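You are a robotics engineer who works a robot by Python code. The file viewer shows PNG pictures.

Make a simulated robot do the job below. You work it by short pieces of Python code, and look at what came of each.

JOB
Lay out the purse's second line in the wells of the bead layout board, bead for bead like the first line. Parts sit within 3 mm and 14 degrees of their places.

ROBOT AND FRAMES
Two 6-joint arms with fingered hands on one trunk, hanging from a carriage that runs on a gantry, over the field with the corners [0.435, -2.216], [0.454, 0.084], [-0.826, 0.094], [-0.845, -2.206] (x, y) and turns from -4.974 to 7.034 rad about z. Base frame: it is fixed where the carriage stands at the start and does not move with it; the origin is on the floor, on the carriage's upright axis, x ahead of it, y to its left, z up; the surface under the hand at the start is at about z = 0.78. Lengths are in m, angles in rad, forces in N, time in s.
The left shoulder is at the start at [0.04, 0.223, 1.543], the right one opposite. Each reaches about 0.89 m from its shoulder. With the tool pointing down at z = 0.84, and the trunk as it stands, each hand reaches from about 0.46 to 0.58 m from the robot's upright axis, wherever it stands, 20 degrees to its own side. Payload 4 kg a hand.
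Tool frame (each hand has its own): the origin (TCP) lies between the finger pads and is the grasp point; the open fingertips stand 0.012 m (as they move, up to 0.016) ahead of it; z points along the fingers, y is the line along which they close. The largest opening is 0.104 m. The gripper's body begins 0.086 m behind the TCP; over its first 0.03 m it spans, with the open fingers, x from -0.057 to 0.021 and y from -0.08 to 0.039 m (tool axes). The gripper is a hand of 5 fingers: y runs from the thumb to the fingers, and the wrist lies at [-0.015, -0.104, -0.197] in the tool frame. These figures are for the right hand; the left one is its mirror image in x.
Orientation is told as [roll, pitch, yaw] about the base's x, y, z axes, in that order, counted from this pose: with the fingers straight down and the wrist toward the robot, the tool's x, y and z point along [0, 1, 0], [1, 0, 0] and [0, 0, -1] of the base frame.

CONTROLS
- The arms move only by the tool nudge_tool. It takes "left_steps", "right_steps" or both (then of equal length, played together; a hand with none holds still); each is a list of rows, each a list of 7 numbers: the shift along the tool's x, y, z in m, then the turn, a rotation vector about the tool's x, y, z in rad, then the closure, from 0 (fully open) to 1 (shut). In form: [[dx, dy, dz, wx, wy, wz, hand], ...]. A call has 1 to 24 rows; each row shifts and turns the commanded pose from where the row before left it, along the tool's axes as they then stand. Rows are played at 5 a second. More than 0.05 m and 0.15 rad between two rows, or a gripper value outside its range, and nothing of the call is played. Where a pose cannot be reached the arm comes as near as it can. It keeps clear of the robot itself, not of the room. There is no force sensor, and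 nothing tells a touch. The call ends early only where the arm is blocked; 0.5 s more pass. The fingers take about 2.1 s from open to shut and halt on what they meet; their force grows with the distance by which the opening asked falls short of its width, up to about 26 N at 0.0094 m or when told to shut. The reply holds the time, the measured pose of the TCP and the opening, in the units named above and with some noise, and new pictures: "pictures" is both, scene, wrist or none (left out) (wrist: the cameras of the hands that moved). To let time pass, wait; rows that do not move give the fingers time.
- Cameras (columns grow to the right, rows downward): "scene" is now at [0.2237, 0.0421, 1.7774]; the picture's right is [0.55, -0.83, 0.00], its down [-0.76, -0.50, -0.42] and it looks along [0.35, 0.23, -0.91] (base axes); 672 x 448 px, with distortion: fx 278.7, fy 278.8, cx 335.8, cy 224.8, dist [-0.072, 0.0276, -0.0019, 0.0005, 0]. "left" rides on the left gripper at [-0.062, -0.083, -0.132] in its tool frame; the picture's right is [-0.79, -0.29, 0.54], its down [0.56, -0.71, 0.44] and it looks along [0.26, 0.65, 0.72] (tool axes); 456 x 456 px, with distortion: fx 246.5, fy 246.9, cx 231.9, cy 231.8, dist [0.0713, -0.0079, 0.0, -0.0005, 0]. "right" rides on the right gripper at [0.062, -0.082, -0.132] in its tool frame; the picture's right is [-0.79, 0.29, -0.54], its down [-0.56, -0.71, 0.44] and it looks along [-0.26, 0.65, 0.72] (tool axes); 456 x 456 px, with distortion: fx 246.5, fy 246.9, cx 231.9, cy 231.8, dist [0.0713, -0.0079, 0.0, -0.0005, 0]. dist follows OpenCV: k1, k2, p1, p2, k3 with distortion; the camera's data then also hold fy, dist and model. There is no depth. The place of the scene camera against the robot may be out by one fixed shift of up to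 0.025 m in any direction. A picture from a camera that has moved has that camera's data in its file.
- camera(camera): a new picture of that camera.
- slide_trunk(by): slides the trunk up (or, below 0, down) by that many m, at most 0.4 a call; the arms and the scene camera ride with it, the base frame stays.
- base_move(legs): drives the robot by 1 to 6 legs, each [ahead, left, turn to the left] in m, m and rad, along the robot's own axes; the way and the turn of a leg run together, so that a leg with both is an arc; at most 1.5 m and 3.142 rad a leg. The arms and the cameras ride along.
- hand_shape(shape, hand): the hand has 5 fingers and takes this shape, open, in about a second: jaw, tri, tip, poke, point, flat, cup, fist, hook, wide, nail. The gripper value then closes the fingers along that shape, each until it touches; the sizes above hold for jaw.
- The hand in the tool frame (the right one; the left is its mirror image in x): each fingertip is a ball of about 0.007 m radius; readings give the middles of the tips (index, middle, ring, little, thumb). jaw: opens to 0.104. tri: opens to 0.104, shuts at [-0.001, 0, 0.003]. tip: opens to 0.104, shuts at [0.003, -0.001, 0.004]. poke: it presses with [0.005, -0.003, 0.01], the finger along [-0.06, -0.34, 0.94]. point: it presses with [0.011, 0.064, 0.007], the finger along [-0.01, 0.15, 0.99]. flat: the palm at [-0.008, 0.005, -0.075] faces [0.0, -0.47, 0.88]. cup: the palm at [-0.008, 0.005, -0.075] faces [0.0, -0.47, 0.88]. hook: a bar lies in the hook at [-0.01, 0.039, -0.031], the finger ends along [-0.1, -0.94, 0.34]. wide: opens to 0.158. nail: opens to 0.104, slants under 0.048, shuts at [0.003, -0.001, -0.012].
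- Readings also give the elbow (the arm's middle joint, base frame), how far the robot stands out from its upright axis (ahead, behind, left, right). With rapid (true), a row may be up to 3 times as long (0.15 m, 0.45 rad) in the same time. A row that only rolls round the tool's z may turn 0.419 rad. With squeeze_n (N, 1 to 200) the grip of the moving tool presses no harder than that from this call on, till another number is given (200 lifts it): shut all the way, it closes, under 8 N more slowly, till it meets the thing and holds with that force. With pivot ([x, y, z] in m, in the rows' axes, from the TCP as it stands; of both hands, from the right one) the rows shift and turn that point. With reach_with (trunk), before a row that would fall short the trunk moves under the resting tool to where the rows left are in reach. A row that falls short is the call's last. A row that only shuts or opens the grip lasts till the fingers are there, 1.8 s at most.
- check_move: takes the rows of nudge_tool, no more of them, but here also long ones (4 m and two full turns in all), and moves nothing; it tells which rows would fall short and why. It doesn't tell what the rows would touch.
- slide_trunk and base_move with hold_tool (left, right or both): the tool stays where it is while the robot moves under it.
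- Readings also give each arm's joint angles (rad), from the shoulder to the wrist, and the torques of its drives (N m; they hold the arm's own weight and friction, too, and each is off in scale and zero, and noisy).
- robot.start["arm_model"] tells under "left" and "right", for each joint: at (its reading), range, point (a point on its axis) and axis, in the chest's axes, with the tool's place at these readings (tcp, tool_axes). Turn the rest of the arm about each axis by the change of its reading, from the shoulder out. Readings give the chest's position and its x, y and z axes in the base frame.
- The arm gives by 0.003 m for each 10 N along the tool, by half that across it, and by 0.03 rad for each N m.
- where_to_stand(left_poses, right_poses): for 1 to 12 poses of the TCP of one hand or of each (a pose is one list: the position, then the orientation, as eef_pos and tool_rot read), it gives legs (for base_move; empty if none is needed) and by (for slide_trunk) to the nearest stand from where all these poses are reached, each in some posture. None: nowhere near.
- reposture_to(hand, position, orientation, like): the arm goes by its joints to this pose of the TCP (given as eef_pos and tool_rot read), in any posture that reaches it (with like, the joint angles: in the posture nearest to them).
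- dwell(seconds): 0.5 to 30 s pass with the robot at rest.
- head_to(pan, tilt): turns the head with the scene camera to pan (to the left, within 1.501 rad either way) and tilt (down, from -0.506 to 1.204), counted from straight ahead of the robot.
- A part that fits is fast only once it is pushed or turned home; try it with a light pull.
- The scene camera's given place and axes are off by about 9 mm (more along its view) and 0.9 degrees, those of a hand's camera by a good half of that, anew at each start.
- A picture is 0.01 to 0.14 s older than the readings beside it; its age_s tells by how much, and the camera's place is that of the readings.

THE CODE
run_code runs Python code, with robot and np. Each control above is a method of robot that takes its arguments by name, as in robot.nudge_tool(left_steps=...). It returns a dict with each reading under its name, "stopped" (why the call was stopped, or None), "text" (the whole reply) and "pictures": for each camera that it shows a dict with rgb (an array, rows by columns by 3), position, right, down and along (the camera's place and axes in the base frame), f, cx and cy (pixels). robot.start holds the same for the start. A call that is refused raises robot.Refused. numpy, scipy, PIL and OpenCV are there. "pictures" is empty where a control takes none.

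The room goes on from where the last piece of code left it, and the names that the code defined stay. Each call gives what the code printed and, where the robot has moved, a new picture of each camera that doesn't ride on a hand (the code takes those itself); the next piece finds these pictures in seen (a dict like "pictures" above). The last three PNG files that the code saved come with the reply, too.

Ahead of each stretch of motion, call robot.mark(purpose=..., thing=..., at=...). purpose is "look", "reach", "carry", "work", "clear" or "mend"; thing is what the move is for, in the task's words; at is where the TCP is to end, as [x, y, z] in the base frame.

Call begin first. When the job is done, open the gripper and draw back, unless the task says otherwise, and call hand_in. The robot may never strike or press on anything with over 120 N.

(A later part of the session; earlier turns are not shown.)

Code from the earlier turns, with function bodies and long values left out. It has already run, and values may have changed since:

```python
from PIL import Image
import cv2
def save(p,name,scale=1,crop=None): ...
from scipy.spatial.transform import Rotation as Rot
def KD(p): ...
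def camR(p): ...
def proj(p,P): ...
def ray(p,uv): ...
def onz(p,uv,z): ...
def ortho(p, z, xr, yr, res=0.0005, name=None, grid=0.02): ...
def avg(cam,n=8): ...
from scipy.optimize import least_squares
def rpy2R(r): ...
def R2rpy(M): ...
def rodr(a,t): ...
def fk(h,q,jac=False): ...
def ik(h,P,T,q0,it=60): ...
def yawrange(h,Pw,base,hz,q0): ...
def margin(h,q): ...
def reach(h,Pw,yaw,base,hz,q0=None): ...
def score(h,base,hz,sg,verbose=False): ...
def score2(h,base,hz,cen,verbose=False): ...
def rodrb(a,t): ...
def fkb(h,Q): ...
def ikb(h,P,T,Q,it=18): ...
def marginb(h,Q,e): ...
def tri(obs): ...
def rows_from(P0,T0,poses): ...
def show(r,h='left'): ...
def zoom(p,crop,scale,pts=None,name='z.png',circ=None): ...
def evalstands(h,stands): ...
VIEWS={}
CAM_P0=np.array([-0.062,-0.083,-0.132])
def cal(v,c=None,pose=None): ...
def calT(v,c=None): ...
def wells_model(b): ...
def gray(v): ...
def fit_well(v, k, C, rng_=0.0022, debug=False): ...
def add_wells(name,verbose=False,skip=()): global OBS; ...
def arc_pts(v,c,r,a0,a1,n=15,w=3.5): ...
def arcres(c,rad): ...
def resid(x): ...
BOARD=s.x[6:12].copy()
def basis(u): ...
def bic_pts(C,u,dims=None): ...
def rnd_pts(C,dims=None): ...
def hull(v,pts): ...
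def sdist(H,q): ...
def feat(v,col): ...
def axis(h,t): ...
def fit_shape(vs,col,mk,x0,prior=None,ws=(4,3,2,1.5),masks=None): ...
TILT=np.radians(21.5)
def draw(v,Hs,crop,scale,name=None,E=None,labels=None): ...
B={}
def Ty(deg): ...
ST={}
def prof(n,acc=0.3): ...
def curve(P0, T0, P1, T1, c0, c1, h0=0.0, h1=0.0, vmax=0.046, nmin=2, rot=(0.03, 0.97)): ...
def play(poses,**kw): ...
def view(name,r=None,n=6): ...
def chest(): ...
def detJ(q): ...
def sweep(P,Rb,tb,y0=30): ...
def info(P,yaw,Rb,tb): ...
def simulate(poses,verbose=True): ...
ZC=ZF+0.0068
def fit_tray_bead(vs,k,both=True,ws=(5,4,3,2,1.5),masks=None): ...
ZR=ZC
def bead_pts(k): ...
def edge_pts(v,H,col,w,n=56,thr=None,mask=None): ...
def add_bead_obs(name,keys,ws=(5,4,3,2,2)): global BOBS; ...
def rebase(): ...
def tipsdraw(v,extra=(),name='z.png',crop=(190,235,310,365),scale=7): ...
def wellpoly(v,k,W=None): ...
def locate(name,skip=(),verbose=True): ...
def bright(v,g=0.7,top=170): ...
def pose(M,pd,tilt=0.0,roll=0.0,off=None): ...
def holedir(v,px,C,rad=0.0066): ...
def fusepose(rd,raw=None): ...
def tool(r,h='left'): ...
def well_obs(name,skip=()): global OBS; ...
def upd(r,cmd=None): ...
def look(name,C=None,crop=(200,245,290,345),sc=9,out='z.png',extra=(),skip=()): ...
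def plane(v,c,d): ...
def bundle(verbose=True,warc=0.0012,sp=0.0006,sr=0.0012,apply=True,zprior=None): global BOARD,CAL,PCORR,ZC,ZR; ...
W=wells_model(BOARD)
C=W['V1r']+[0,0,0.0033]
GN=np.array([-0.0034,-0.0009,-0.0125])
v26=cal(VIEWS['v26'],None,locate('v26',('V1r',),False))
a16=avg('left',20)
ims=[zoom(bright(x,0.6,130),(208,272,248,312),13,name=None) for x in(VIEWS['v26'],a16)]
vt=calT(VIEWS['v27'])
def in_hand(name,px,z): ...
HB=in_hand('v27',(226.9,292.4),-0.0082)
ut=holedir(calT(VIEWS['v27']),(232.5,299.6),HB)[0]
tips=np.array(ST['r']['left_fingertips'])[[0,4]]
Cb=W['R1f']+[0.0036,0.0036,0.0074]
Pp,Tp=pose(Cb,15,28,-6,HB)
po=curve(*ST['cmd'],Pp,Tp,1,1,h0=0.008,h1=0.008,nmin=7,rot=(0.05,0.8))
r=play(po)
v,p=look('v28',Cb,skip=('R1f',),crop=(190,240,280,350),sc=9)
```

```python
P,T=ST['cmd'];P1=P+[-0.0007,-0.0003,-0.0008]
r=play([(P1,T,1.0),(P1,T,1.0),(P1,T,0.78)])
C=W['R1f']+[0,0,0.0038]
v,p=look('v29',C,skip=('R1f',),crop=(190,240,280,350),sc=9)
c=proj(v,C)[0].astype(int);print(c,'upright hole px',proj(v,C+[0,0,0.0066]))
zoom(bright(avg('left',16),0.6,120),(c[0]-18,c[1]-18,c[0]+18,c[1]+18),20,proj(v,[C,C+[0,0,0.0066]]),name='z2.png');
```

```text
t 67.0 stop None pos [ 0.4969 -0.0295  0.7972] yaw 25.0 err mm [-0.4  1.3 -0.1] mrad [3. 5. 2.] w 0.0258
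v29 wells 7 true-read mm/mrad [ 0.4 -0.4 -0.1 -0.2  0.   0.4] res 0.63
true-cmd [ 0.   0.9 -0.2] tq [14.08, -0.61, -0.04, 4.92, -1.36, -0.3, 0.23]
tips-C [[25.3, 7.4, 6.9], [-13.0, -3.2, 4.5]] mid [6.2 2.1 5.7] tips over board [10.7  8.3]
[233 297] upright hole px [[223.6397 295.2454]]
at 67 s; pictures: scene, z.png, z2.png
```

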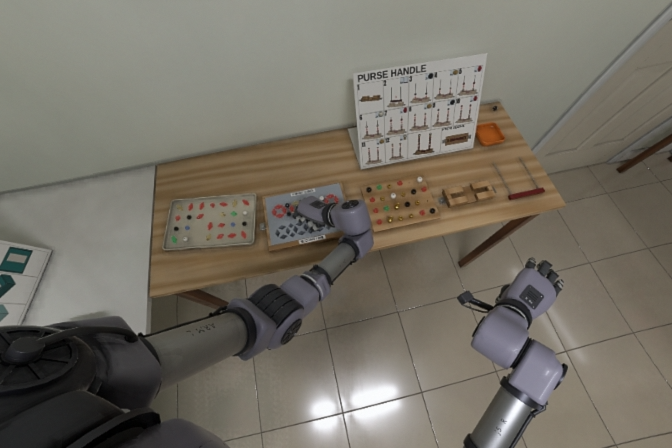

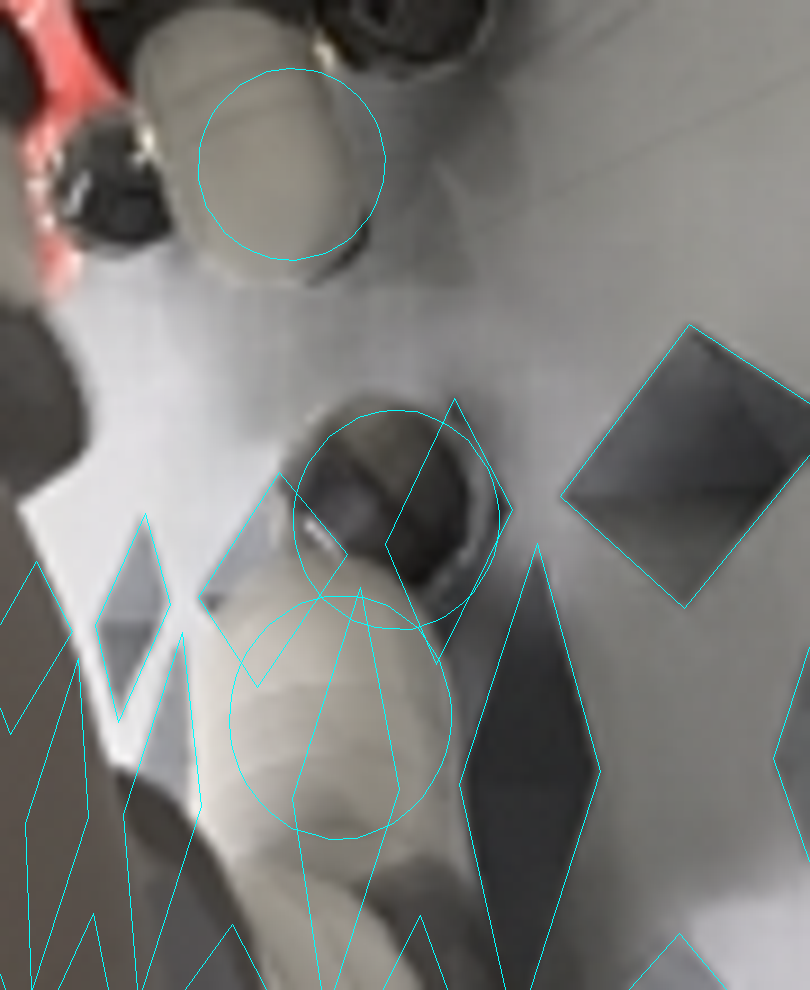

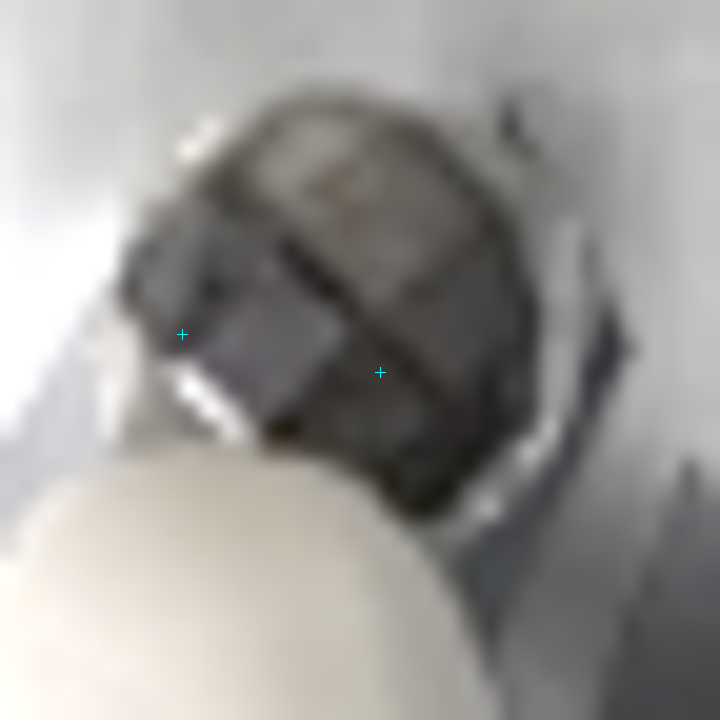

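```python
P,T=ST['cmd'];robot.mark(purpose='clear',thing='black bead in its well',at=list(W['R1f']+[0,0,0.012]))
P1=P+[-0.003,-0.001,0.003];P2,T2=pose(W['R1f']+[0,0,0.026],10,0,0,GN)
po=[(P1,T,0.78)]+curve(P1,T,P2,T2,0.78,0.78,h0=0.01,nmin=4);assert simulate(po)
r=play(po)
v,p=look('v30',C,skip=('R1f',),crop=(190,240,290,350),sc=9)
def beadzoom(v,C,name='z2.png',top=120):
    c=proj(v,C)[0].astype(int);print('crop origin',c-18,'centre',proj(v,C)[0],'upright hole px',proj(v,C+[0,0,0.0066])[0])
    zoom(bright(avg('left',16),0.6,top),(c[0]-18,c[1]-18,c[0]+18,c[1]+18),20,proj(v,[C,C+[0,0,0.0066]]),name=name)
beadzoom(v,C)
```

```text
sim n 6 err 0.0000 maxdq 0.20 lim/det [ 0.28 41.66] True
t 69.0 stop None pos [ 0.4933 -0.0368  0.8093] yaw 21.1 err mm [-0.5  0.7 -0.5] mrad [6. 5. 3.] w 0.0229
v30 wells 8 true-read mm/mrad [ 0.9 -0.3  0.5 -0.2 -0.1  0.9] res 0.34
true-cmd [0.4 0.4 0. ] tq [10.52, 0.49, -0.02, 5.8, -1.56, 0.17, 0.22]
tips-C [[17.9, 2.9, 20.8], [-17.3, -4.0, 22.2]] mid [ 0.3 -0.5 21.5] tips over board [24.6 26. ]
crop origin [224 280] centre [242.8819 298.1063] upright hole px [237.5694 295.6052]
at 69 s; pictures: scene, z.png, z2.png
```

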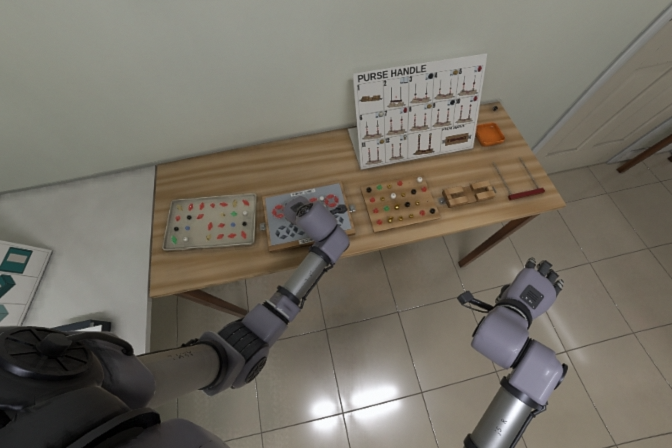

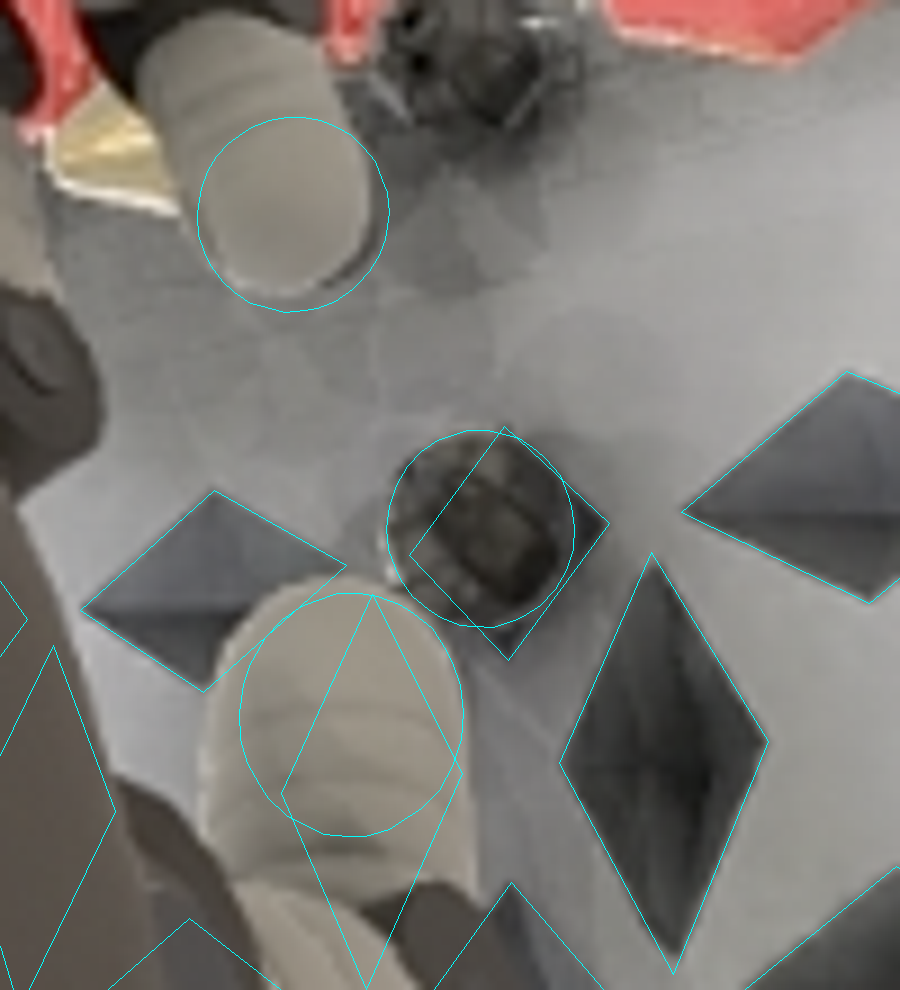

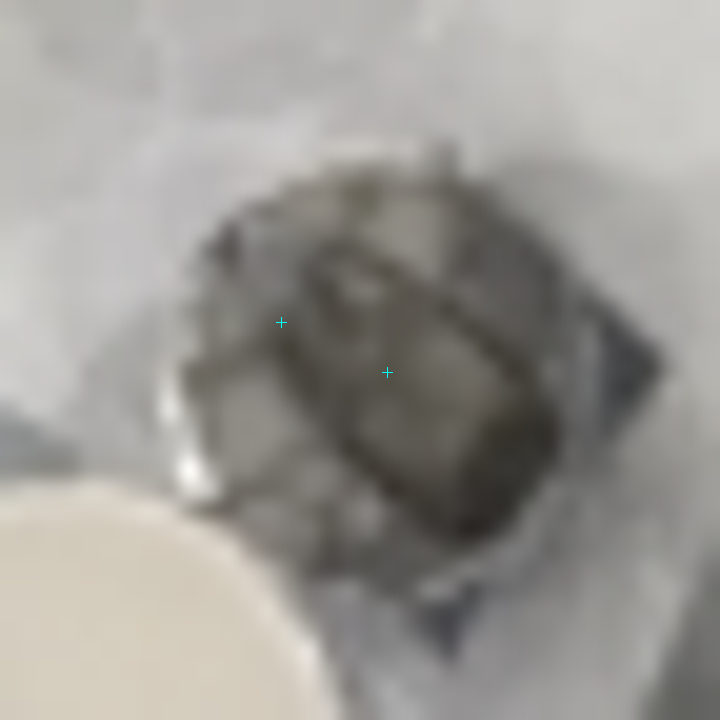

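```python
Cm=C.copy()
for px in[(235,291.75),(235.3,292)]:
    for rad in(0.0066,0.007): print(px,rad,holedir(v,px,Cm,rad))
n1,d1=plane(v,(242.6,298.3),(-7.6,-6.5));print('plane normal',n1)
# hole radius check from the upright first-line bead and from the tray bead
v5=cal(VIEWS['v5']);print(holedir(v5,(229+120/11-.5,283+152/11-.5),np.r_[B['r3']['xy'],ZR]))
```

```text
(235, 291.75) 0.0066 (array([0.5784, 0.5712, 0.5825]), 54.4, 45)
(235, 291.75) 0.007 (array([0.4513, 0.3708, 0.8117]), 35.7, 39)
(235.3, 292) 0.0066 (array([0.4796, 0.4136, 0.7739]), 39.3, 41)
(235.3, 292) 0.007 (array([0.4035, 0.3036, 0.8632]), 30.3, 37)
plane normal [ 0.7429 -0.6522 -0.1509]
(array([0.1006, 0.0689, 0.9925]), 7.0, 34)
at 69 s; pictures: none, as the robot has not moved
```

```python
ST['cmd']=(p[0].copy(),p[1].copy())
Pg,Tg=pose(W['R1f']+[0,0,0.0095],-51,-13,0,GN)
robot.mark(purpose='mend',thing='black bead, to stand its hole upright',at=list(Pg))
po=curve(*ST['cmd'],Pg,Tg,0.78,0.79,h0=0.002,h1=0.012,rot=(0,0.6),nmin=8);assert simulate(po)
print([round(float((a+b@GN)[2]-BOARD[2]),4) for a,b,c in po],[round(np.degrees(R2rpy(b)[2])) for a,b,c in po])
```

```text
sim n 17 err 0.0000 maxdq 0.19 lim/det [ 0.35 29.31] True
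[0.0263, 0.0268, 0.0267, 0.0257, 0.0244, 0.023, 0.0215, 0.02, 0.0185, 0.017, 0.0154, 0.0139, 0.0124, 0.0112, 0.0103, 0.0098, 0.0095] [20, 17, 12, 6, -2, -10, -18, -26, -34, -40, -40, -40, -40, -40, -40, -40, -40]
at 69 s; pictures: none, as the robot has not moved
```

```python
po=curve(*ST['cmd'],Pg,Tg,0.78,0.79,h0=0.002,h1=0.012,rot=(0,0.88),nmin=8);assert simulate(po)
r=play(po);print(r['left_fingertips'])
v,p=look('v31',C,skip=('R1f',),crop=(180,235,280,345),sc=9);print('GN-well',((p[0]+p[1]@GN-W['R1f'])*1000).round(1));beadzoom(v,C)
u=np.array([np.sin(0.62)*np.cos(0.68),np.sin(0.62)*np.sin(0.68),np.cos(0.62)]);print('expected hole px',proj(v,C+u*0.0068))
```

```text
sim n 12 err 0.0000 maxdq 0.18 lim/det [ 0.35 29.36] True
t 71.8 stop None pos [ 0.4944 -0.0399  0.7929] yaw -40.4 err mm [-0.3  0.9  0.1] mrad [-3. -1. -1.] w 0.0228
[[-0.0076, 0.0164, -0.0116], [0.0098, -0.0042, -0.0468], [0.0262, -0.007, -0.0553], [0.0426, -0.0099, -0.0615], [-0.001, -0.019, -0.0125]]
v31 wells 12 true-read mm/mrad [ 0.  -0.1  0.6 -0.1 -0.   0.5] res 0.28
true-cmd [-0.3  0.8  0.6] tq [8.33, 6.55, 0.16, 6.28, -0.86, 0.69, 0.18]
tips-C [[10.1, -13.6, 5.7], [-12.6, 14.3, 6.5]] mid [-1.2  0.3  6.1] tips over board [ 9.5 10.3]
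GN-well [-0.3  0.8 10.1]
crop origin [209 272] centre [227.3558 290.5998] upright hole px [223.419  286.8751]
expected hole px [[218.1007 289.2086]]
at 72 s; pictures: scene, z.png, z2.png
```

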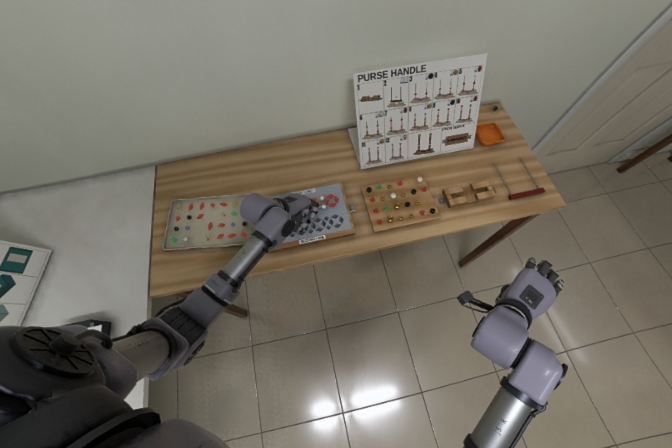

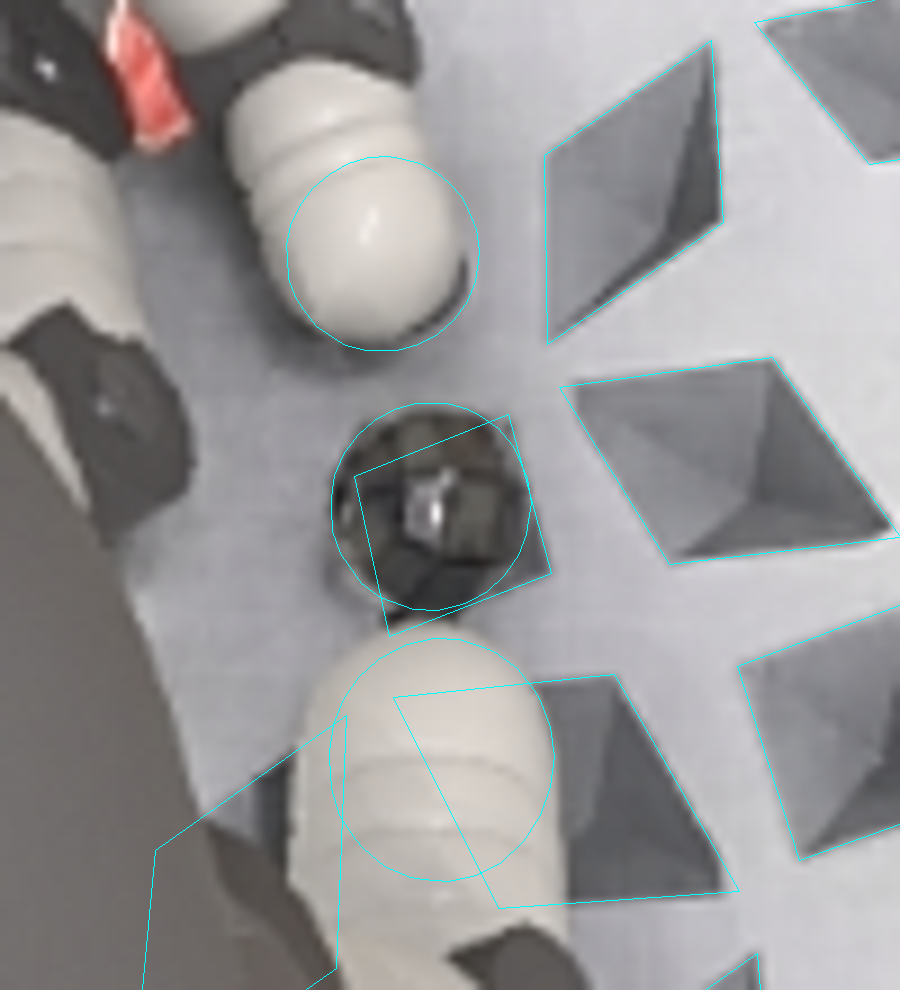

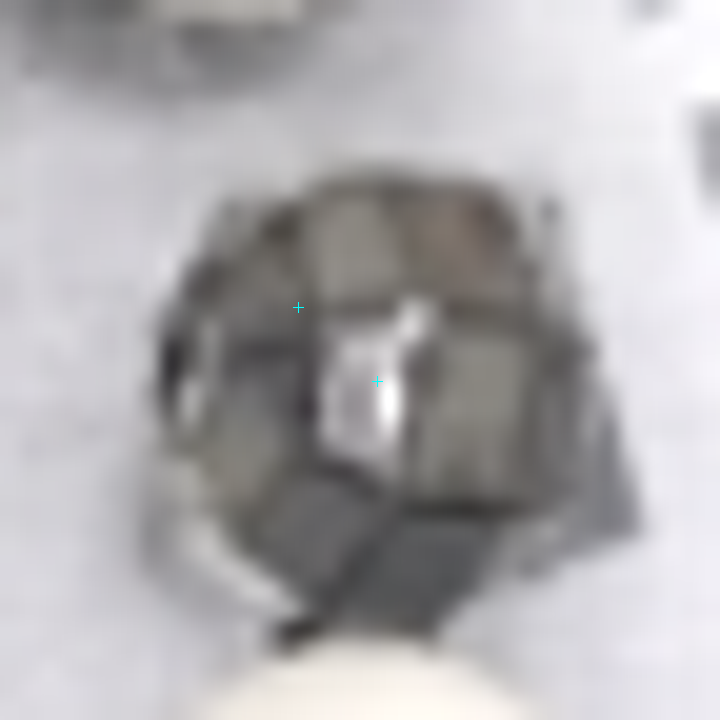

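```python
n2,d2=plane(v,proj(v,C)[0],np.array([217.65,290.25])-proj(v,C)[0]);u=np.cross(n1,n2);u/=np.linalg.norm(u);u*=np.sign(u[2]);print('two-plane',u,np.degrees(np.arccos(u[2])),np.degrees(np.arctan2(u[1],u[0])),holedir(v,(217.65,290.25),C,0.007));U1=u
ST['cmd']=(p[0]-[0,0,0.0003],ST['cmd'][1]);P,T=ST['cmd']
P1=W['R1f']+[0,0,0.0072]-T@GN
r=play([((P+P1)/2,T,0.79),(P1,T,0.79),(P1,T,1.0),(P1,T,1.0),(P1+[0,0,0.003],T,1.0),(P1+[0,0,0.008],T,1.0)],squeeze_n=5);print(r['left_fingertips'])
v,p=look('v32',C,skip=('R1f',),crop=(180,235,280,345),sc=9);beadzoom(v,p[0]+p[1]@HB)
```

```text
two-plane [0.5476 0.4624 0.6974] 45.78509689777207 40.17478612587382 (array([0.4328, 0.4498, 0.7813]), 38.6, 46)
t 73.7 stop None pos [ 0.4946 -0.0415  0.7989] yaw -40.3 err mm [-0.2 -0.6  0.4] mrad [-1. -0. -1.] w 0.0082
[[-0.0069, 0.0081, -0.0116], [0.0093, -0.0046, -0.0521], [0.0268, -0.0068, -0.0601], [0.042, -0.0091, -0.0663], [-0.0006, -0.0147, -0.0132]]
v32 wells 12 true-read mm/mrad [-0.4  0.1  0.2 -0.5 -0.   1. ] res 0.35
true-cmd [-0.6 -0.5  0.6] tq [8.22, 6.58, 0.2, 6.39, -0.78, 0.63, 0.16]
tips-C [[4.0, -9.1, 11.5], [-9.2, 10.6, 12.7]] mid [-2.6  0.8 12.1] tips over board [15.3 16.5]
crop origin [208 274] centre [226.9 292.4] upright hole px [222.8733 288.6826]
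at 74 s; pictures: scene, z.png, z2.png
```

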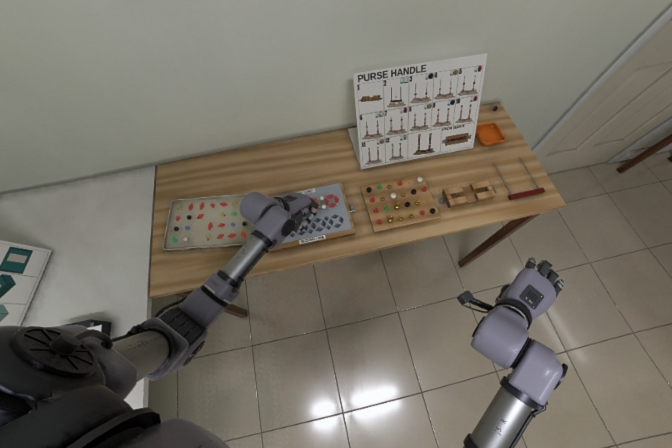

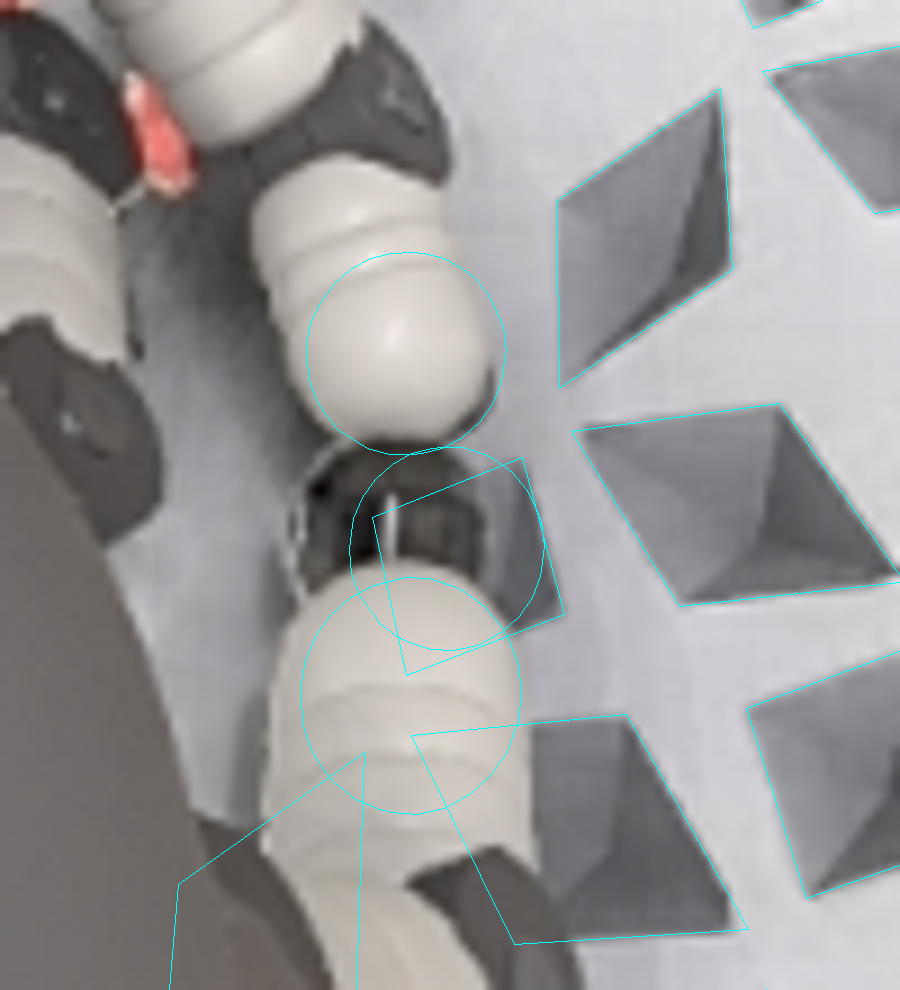

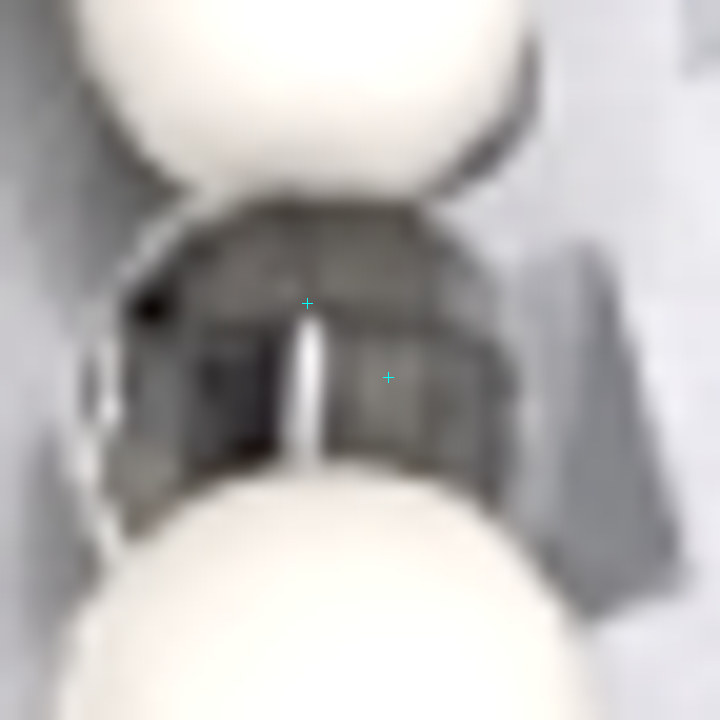

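```python
vt=calT(VIEWS['v32']);c=np.array([222.75,293.9])
n3,d3=plane(vt,c,(-1,-0.1));ut=np.cross(n3,d3);ut*=np.sign((p[1]@ut)[2]);uw=p[1]@ut
print('hole world',uw,np.degrees(np.arccos(uw[2])),np.degrees(np.arctan2(uw[1],uw[0])))
HB=in_hand('v32',c,-0.0106);print(HB,in_hand('v32',c,-0.0125),in_hand('v32',c,-0.008))
tips=np.array(ST['r']['left_fingertips'])[[0,4]]
for tl in(25,30,35,40):
  for ro in(-5,0,5):
    Pp,Tp=pose(W['R1f']+[0,0,0.0038],-51,tl,ro,HB);u=Tp@ut
    print(tl,ro,'tips h if seated',((Pp+tips@Tp.T)[:,2]-BOARD[2]).round(4),'hole',np.degrees(np.arccos(u[2])).round(),np.degrees(np.arctan2(u[1],u[0])).round(),'cam h',round((Pp+Tp@CAM_P0)[2]-BOARD[2],3))
```

```text
hole world [0.8217 0.3995 0.4066] 66.00915132337005 25.92787243950934
[-0.001  -0.0027 -0.0106] [-0.002  -0.0039 -0.0125] [ 0.0004 -0.0011 -0.008 ]
25 -5 tips h if seated [0.0041 0.0043] hole 28.0 23.0 cam h 0.076
25 0 tips h if seated [0.0031 0.0053] hole 30.0 14.0 cam h 0.082
25 5 tips h if seated [0.0021 0.0064] hole 32.0 7.0 cam h 0.088
30 -5 tips h if seated [0.0038 0.0041] hole 23.0 20.0 cam h 0.065
30 0 tips h if seated [0.0028 0.0051] hole 25.0 10.0 cam h 0.071
30 5 tips h if seated [0.0018 0.0061] hole 28.0 2.0 cam h 0.077
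35 -5 tips h if seated [0.0035 0.0038] hole 19.0 16.0 cam h 0.054
35 0 tips h if seated [0.0025 0.0048] hole 21.0 4.0 cam h 0.06
35 5 tips h if seated [0.0014 0.0059] hole 24.0 -6.0 cam h 0.066
40 -5 tips h if seated [0.0032 0.0035] hole 14.0 9.0 cam h 0.042
40 0 tips h if seated [0.0022 0.0046] hole 17.0 -6.0 cam h 0.048
40 5 tips h if seated [0.0011 0.0056] hole 21.0 -15.0 cam h 0.054
at 74 s; pictures: none, as the robot has not moved
```

```python
ST['cmd']=(p[0].copy(),p[1].copy())
Cb=W['R1f']+[0.0011,0.0004,0.0092]
Pp,Tp=pose(Cb,-51,30,-5,HB)
po=curve(*ST['cmd'],Pp,Tp,1,1,h0=0.003,h1=0.004,nmin=6,rot=(0,1));assert simulate(po)
print([round(float((a+b@HB)[2]-BOARD[2]),4) for a,b,c in po])
r=play(po);print(r['left_fingertips'])
v,p=look('v33',Cb,skip=('R1f',),crop=(180,235,280,345),sc=9);print('bead-well',((p[0]+p[1]@HB-W['R1f'])*1000).round(1))
```

```text
sim n 7 err 0.0000 maxdq 0.27 lim/det [ 0.37 23.76] True
[0.0142, 0.0157, 0.0158, 0.0148, 0.0127, 0.0102, 0.0092]
t 75.6 stop None pos [ 0.5034 -0.0389  0.7968] yaw -41.6 err mm [ 1.   0.  -0.5] mrad [ 1. -7. -3.] w 0.0066
[[-0.0069, 0.0081, -0.0116], [0.0099, -0.0034, -0.0571], [0.0273, -0.0055, -0.0637], [0.0432, -0.0075, -0.0698], [0.0, -0.0138, -0.0129]]
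v33 wells 8 true-read mm/mrad [-0.6  0.5 -0.7  0.8  0.   0. ] res 0.5
true-cmd [ 0.5  0.5 -1.2] tq [7.39, 1.35, -0.04, 6.9, -0.97, 0.48, 0.15]
tips-C [[4.9, -11.0, -1.3], [-8.3, 7.8, -0.9]] mid [-1.7 -1.6 -1.1] tips over board [7.9 8.3]
bead-well [1.5 0.9 7.9]
at 76 s; pictures: scene, z.png
```

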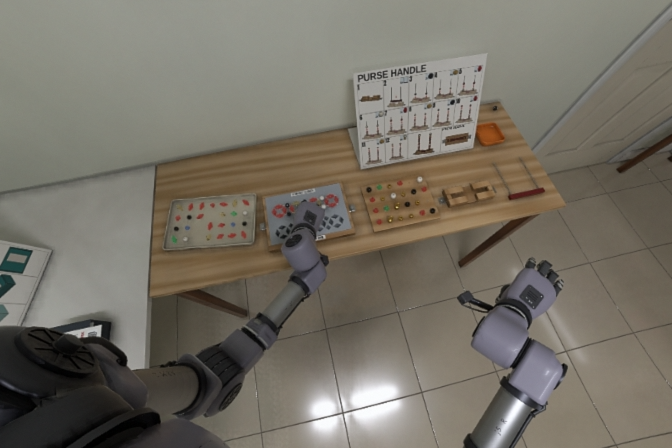

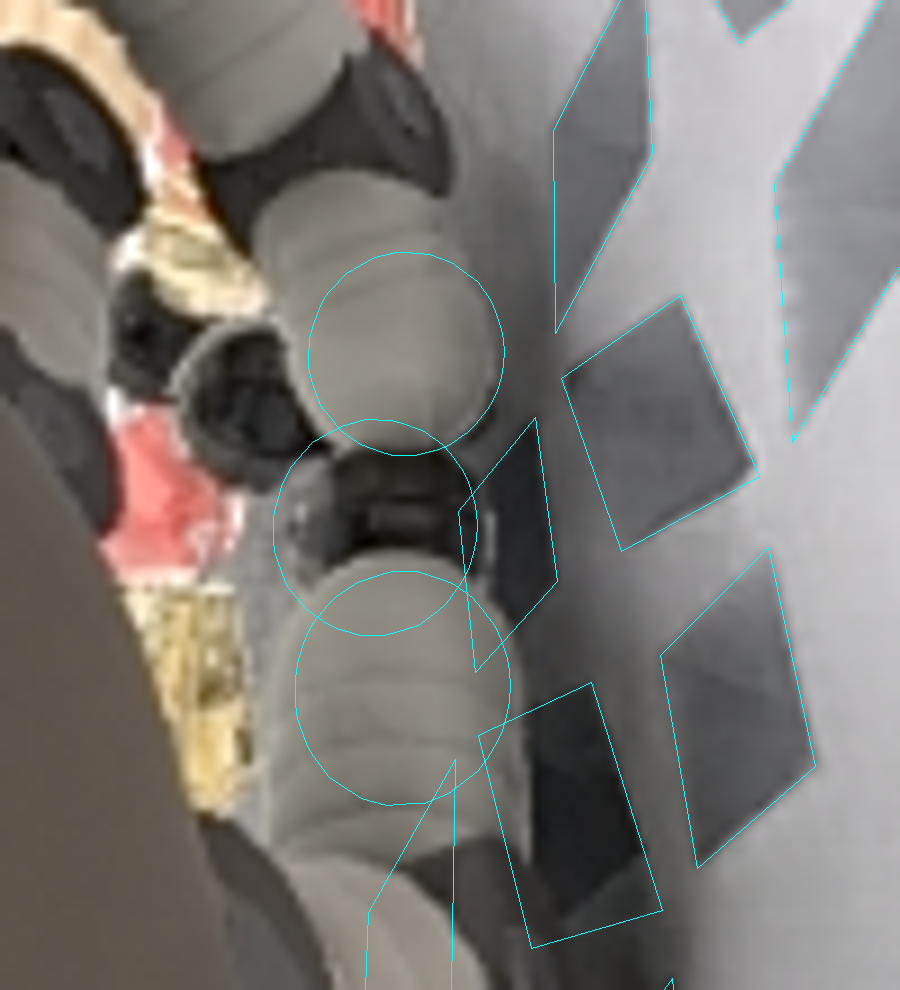

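```python
P,T=ST['cmd'];robot.mark(purpose='clear',thing='black bead in its well',at=list(W['R1f']+[0,0,0.012]))
P2,T2=pose(W['R1f']+[0,0,0.028],-30,0,0,GN);P1=P+[0,0,0.004]
po=[(P,T,0.79),(P1,T,0.79)]+curve(P1,T,P2,T2,0.79,0.79,h0=0.008,nmin=4);assert simulate(po)
r=play(po)
v,p=look('v34',C,skip=('R1f',),crop=(190,240,290,350),sc=9);beadzoom(v,C)
```

```text
sim n 9 err 0.0000 maxdq 0.14 lim/det [ 0.37 23.88] True
t 78.5 stop None pos [ 0.4965 -0.0375  0.8109] yaw -19.0 err mm [ 0.4  0.6 -0.9] mrad [-4. -2.  1.] w 0.0234
v34 wells 12 true-read mm/mrad [ 0.5 -0.4 -0.4  0.7 -0.1 -5.6] res 0.4
true-cmd [ 0.9  0.2 -1.3] tq [7.99, 3.02, 0.11, 6.82, -1.17, 0.51, 0.12]
tips-C [[16.5, -9.0, 22.6], [-16.8, 8.4, 22.9]] mid [-0.1 -0.3 22.8] tips over board [26.4 26.7]
crop origin [225 280] centre [243.7736 298.7263] upright hole px [238.5512 296.1439]
at 79 s; pictures: scene, z.png, z2.png
```

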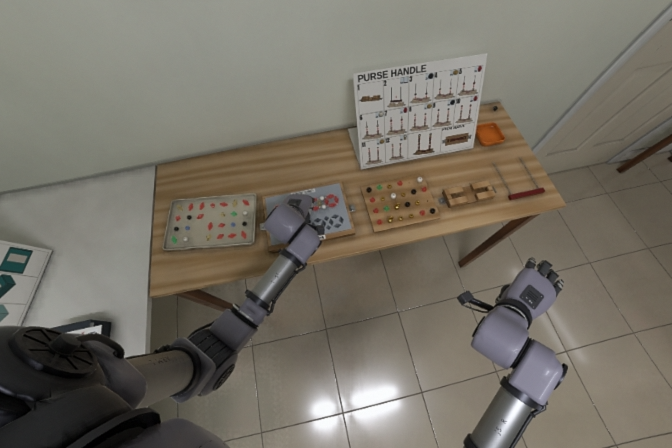

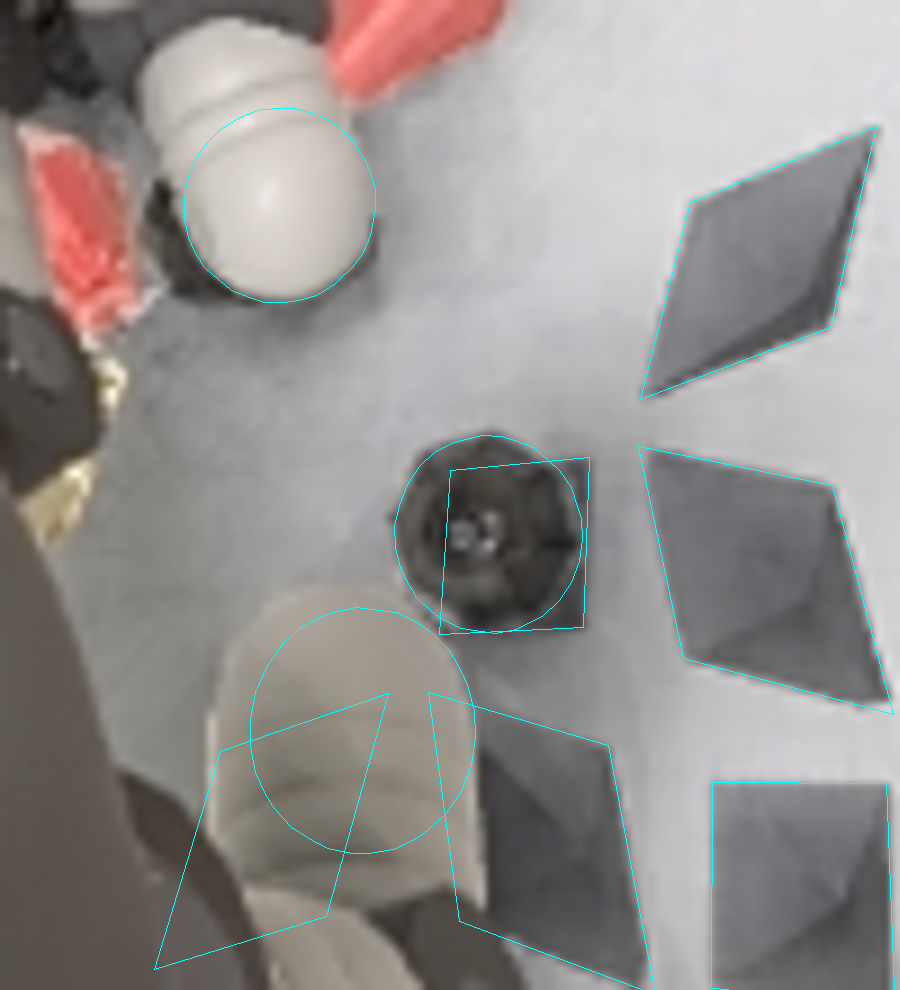

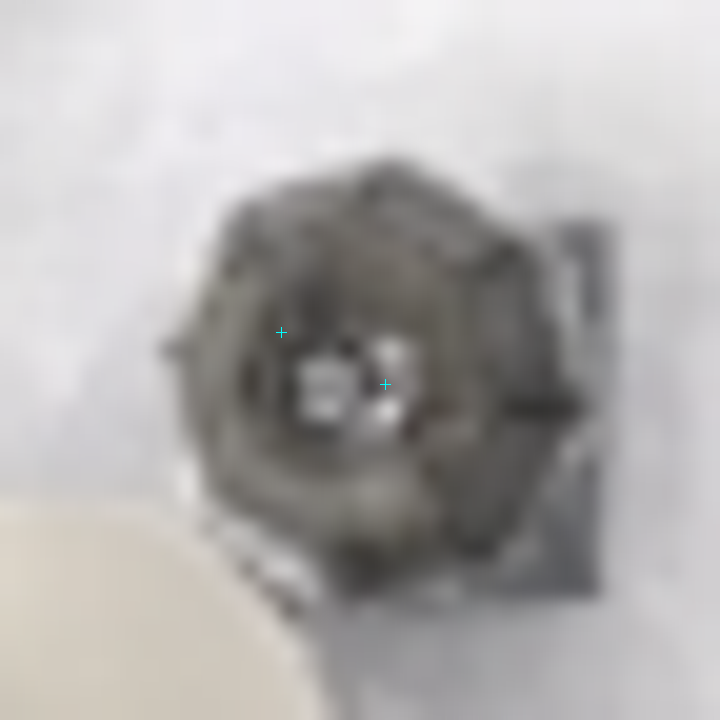

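```python
print(holedir(v,(241.25,298.75),C,0.007));ST['cmd']=(0.5*(p[0]+ST['cmd'][0]),ST['cmd'][1])
v0=cal(VIEWS['v0']);v4=cal(VIEWS['v4']);v5=cal(VIEWS['v5']);v7=cal(VIEWS['v7'])
ims=[ortho(x,0.797,(0.46,0.70),(0.09,0.43),0.0006,None) for x in(v0,v4,v5,cal(VIEWS['v13']))]
Image.fromarray(np.vstack([np.hstack(ims[:2]),np.hstack(ims[2:])]).clip(0,255)).save('z.png')
B['r3']['done']=True
for k in['b2','b3','b4','b5','b9','b10','b11','b12','b13','b14']:
    fs=fit_tray_bead([v0,v4,v5,v7],k,ws=(3,2,2));print(k,[(round(np.degrees(f[0][2])%360),round(f[1],2),f[2]) for f in fs],((fs[0][0][:2]-B[k]['xy'])*1000).round(1));B[k]['xy']=fs[0][0][:2];B[k]['h']=fs[0][0][2]
```

```text
(array([-0.3876, -0.0341,  0.9212]), 22.9, -175)
b2 [(324, 0.46, 224), (176, 0.73, 185), (176, 0.74, 184)] [ 0.4 -0.1]
b3 [(326, 0.51, 224), (170, 0.82, 184), (170, 0.8, 178)] [ 0.4 -0.2]
b4 [(195, 0.68, 224), (352, 0.98, 155), (29, 0.97, 153)] [ 0.4 -0.2]
b5 [(82, 0.74, 217), (82, 0.81, 224), (236, 0.82, 200)] [ 0.2 -0.1]
b9 [(136, 0.5, 224), (288, 0.73, 214), (288, 0.75, 216)] [ 0.4 -0.2]
b10 [(238, 0.93, 218), (240, 0.85, 190), (78, 0.99, 182)] [ 0.2 -0.1]
b11 [(333, 0.61, 224), (171, 0.73, 209), (171, 0.73, 208)] [ 0.3 -0.2]
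b12 [(263, 0.82, 223), (91, 0.92, 206), (91, 0.94, 208)] [ 0.3 -0.2]
b13 [(162, 0.73, 220), (330, 0.9, 203), (330, 0.91, 202)] [ 0.3 -0.1]
b14 [(282, 0.84, 224), (106, 0.92, 180), (97, 0.98, 177)] [ 0.2 -0.2]
at 79 s; pictures: z.png
```

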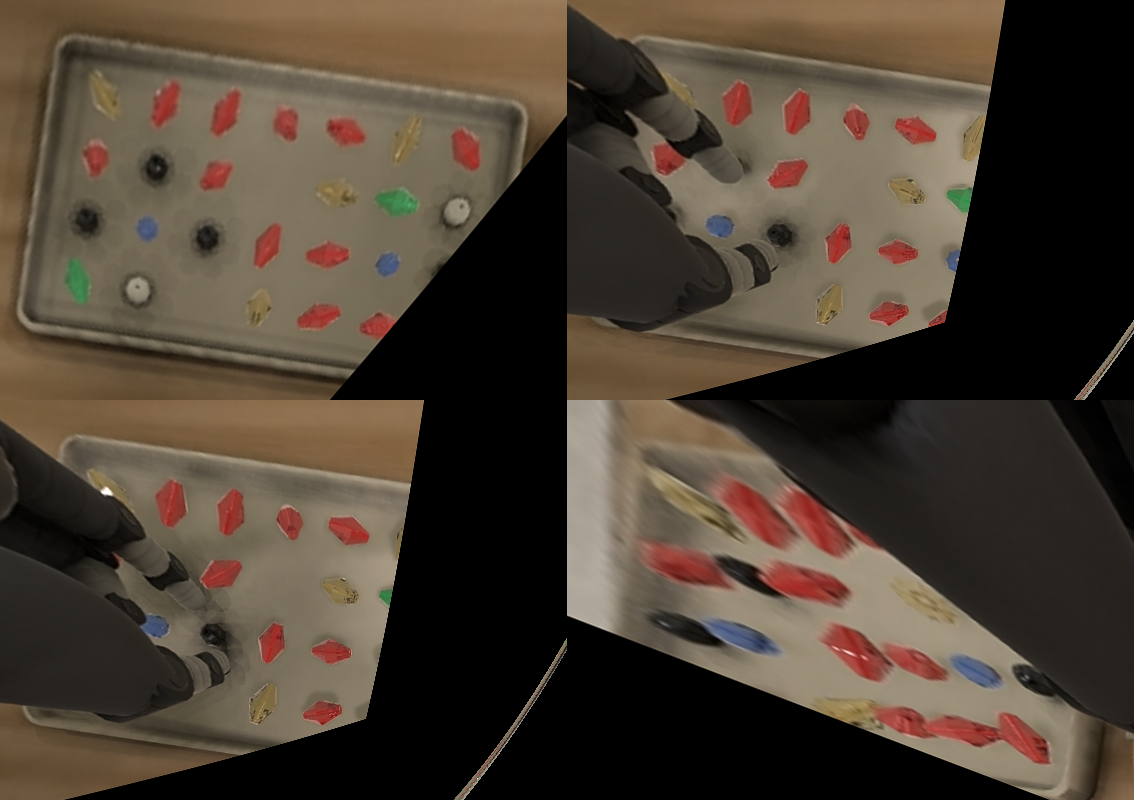

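```python
ks=['b2','b3','b4','b5','b9','b11','b12','b14'];vs=[v0,v4,v5,v7]
EE={k:[edge_pts(v,hull(v,bead_pts(k)),'red',2) for v in vs] for k in ks}
def f(x):
    o=[]
    for i,k in enumerate(ks):
        pts=bic_pts(np.r_[x[7+3*i:9+3*i],x[0]],axis(x[9+3*i],x[1]),x[2:5]/1000)
        for j,(v,e) in enumerate(zip(vs,EE[k])): o.append(sdist(hull(v,pts),e)-x[5+(j>0)])
    return np.concatenate(o)
s=least_squares(f,np.r_[ZC,TILT,13,8,2.7,0.5,0.5,np.concatenate([np.r_[B[k]['xy'],B[k]['h']] for k in ks])],loss='soft_l1',f_scale=0.4,x_scale='jac',max_nfev=15)
print(s.x[:7],np.degrees(s.x[1]),s.fun.std(),np.degrees(s.x[9::3]).round()%360)
```

```text
[ 0.792   0.393  12.6338  8.1103  3.1431  0.178   0.1025] 22.516036940942175 0.6612369808220103 [323. 325. 195.  84. 137. 333. 262. 282.]
at 79 s; pictures: none, as the robot has not moved
```

```python
BL,BR,BT=0.0127,0.0082,0.0031;TILT=np.radians(22);ZC=0.7918;ZR=0.7910
GN=np.array([-0.0033,-0.0019,-0.0125]);SK=13.0
def fmask(name):
    raw=VIEWS[name];vt=calT(raw);tp=np.array(raw['rd']['left_fingertips'])[[0,4]];m=np.zeros((456,456),np.uint8)
    a,b=proj(vt,tp);I=lambda p:tuple(int(round(t)) for t in p)
    cv2.line(m,I(a+[-0.5,-0.5]),I(a+[-8,-30]),1,26);cv2.line(m,I(b+[0,-0.5]),I(b+[-1,22]),1,35);cv2.line(m,I(b+[-1,22]),I(b+[8,50]),1,44)
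    cv2.fillPoly(m,[np.array([[0,150],[170,165],[203,200],[205,300],[215,330],[240,400],[150,456],[0,456]])],1)
    return m.astype(bool)
def settle(p,gp=0.8,gr=0.3):
    P,T=ST['cmd'];ST['cmd']=(P+gp*(p[0]-P),Rot.from_rotvec(gr*Rot.from_matrix(p[1]@T.T).as_rotvec()).as_matrix()@T)
def hover_tray(k,pd,clo,pre=(),hz=0.030,h0=0.02,rot=(0.03,0.95),tilt=0,go=True):
    b=B[k];Pg,Tg=pose(np.r_[b['xy'],ZC+hz],pd,tilt,0,GN);P,T=(pre[-1][0],pre[-1][1]) if len(pre) else ST['cmd']
    c0=pre[-1][2] if len(pre) else ST['c']
    po=list(pre)+curve(P,T,Pg,Tg,c0,clo,h0=h0,h1=0.008,rot=rot);ok=simulate(po)
    if not go: return po
    assert ok
    robot.mark(purpose='reach',thing=NAME[b['col']]+' in the tray',at=[float(t) for t in Pg-[0,0,hz-0.003]])
    return play(po)
NAME={'black':'black bead','white':'white bead','red':'red bicone bead','gold':'amber bicone bead'}
NV=[40]
def nv(): NV[0]+=1;return 'v%d'%NV[0]
def measure_tray(k,both=False,out='z.png',others=True):
    n=nv();v=view(n);m=fmask(n);b=B[k];p=(ST['P'],ST['T'])
    fs=fit_tray_bead([v],k,both=both,ws=(4,3,2,2),masks=[m]);f=fs[0]
    print(n,k,'shift mm',((f[0][:2]-b['xy'])*1000).round(1),'xy',f[0][:2],[(round(np.degrees(f[0][-1])%360) if k[0]=='b' else '',round(f[1],2),f[2]) for f in fs],'map h',round(np.degrees(b.get('h',0))%360))
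    b['mxy']=f[0][:2].copy();b['mh']=f[0][2] if k[0]=='b' else 0
    pts=bic_pts(np.r_[b['mxy'],ZC],axis(b['mh'],TILT)) if k[0]=='b' else rnd_pts(np.r_[b['mxy'],ZR])
    Hs=[hull(v,pts)]
    for j in B:
        if j!=k and not B[j].get('done'):
            u=proj(v,np.r_[B[j]['xy'],ZC])[0]
            if 150<u[0]<400 and 200<u[1]<420 and (np.r_[B[j]['xy'],ZC]-v['position'])@v['along']>0.05: Hs.append(hull(v,bead_pts(j)))
    draw(v,Hs,(180,220,350,390),5,out,E=f[3][0]);settle(p)
    return v
r=hover_tray('r1',36,0.80);v=measure_tray('r1');save(v,'l.png',2)
```

```text
sim n 12 err 0.0000 maxdq 0.17 lim/det [ 0.48 23.16] True
t 81.5 stop None pos [0.6012 0.3396 0.808 ] yaw 48.9 err mm [-0.4 -0.8 -1.3] mrad [-5. -5. -1.] w 0.0212
v41 r1 shift mm [ 0.5 -1.9] xy [0.6033 0.3348] [('', 0.75, 54)] map h 0
at 82 s; pictures: scene, z.png, l.png
```

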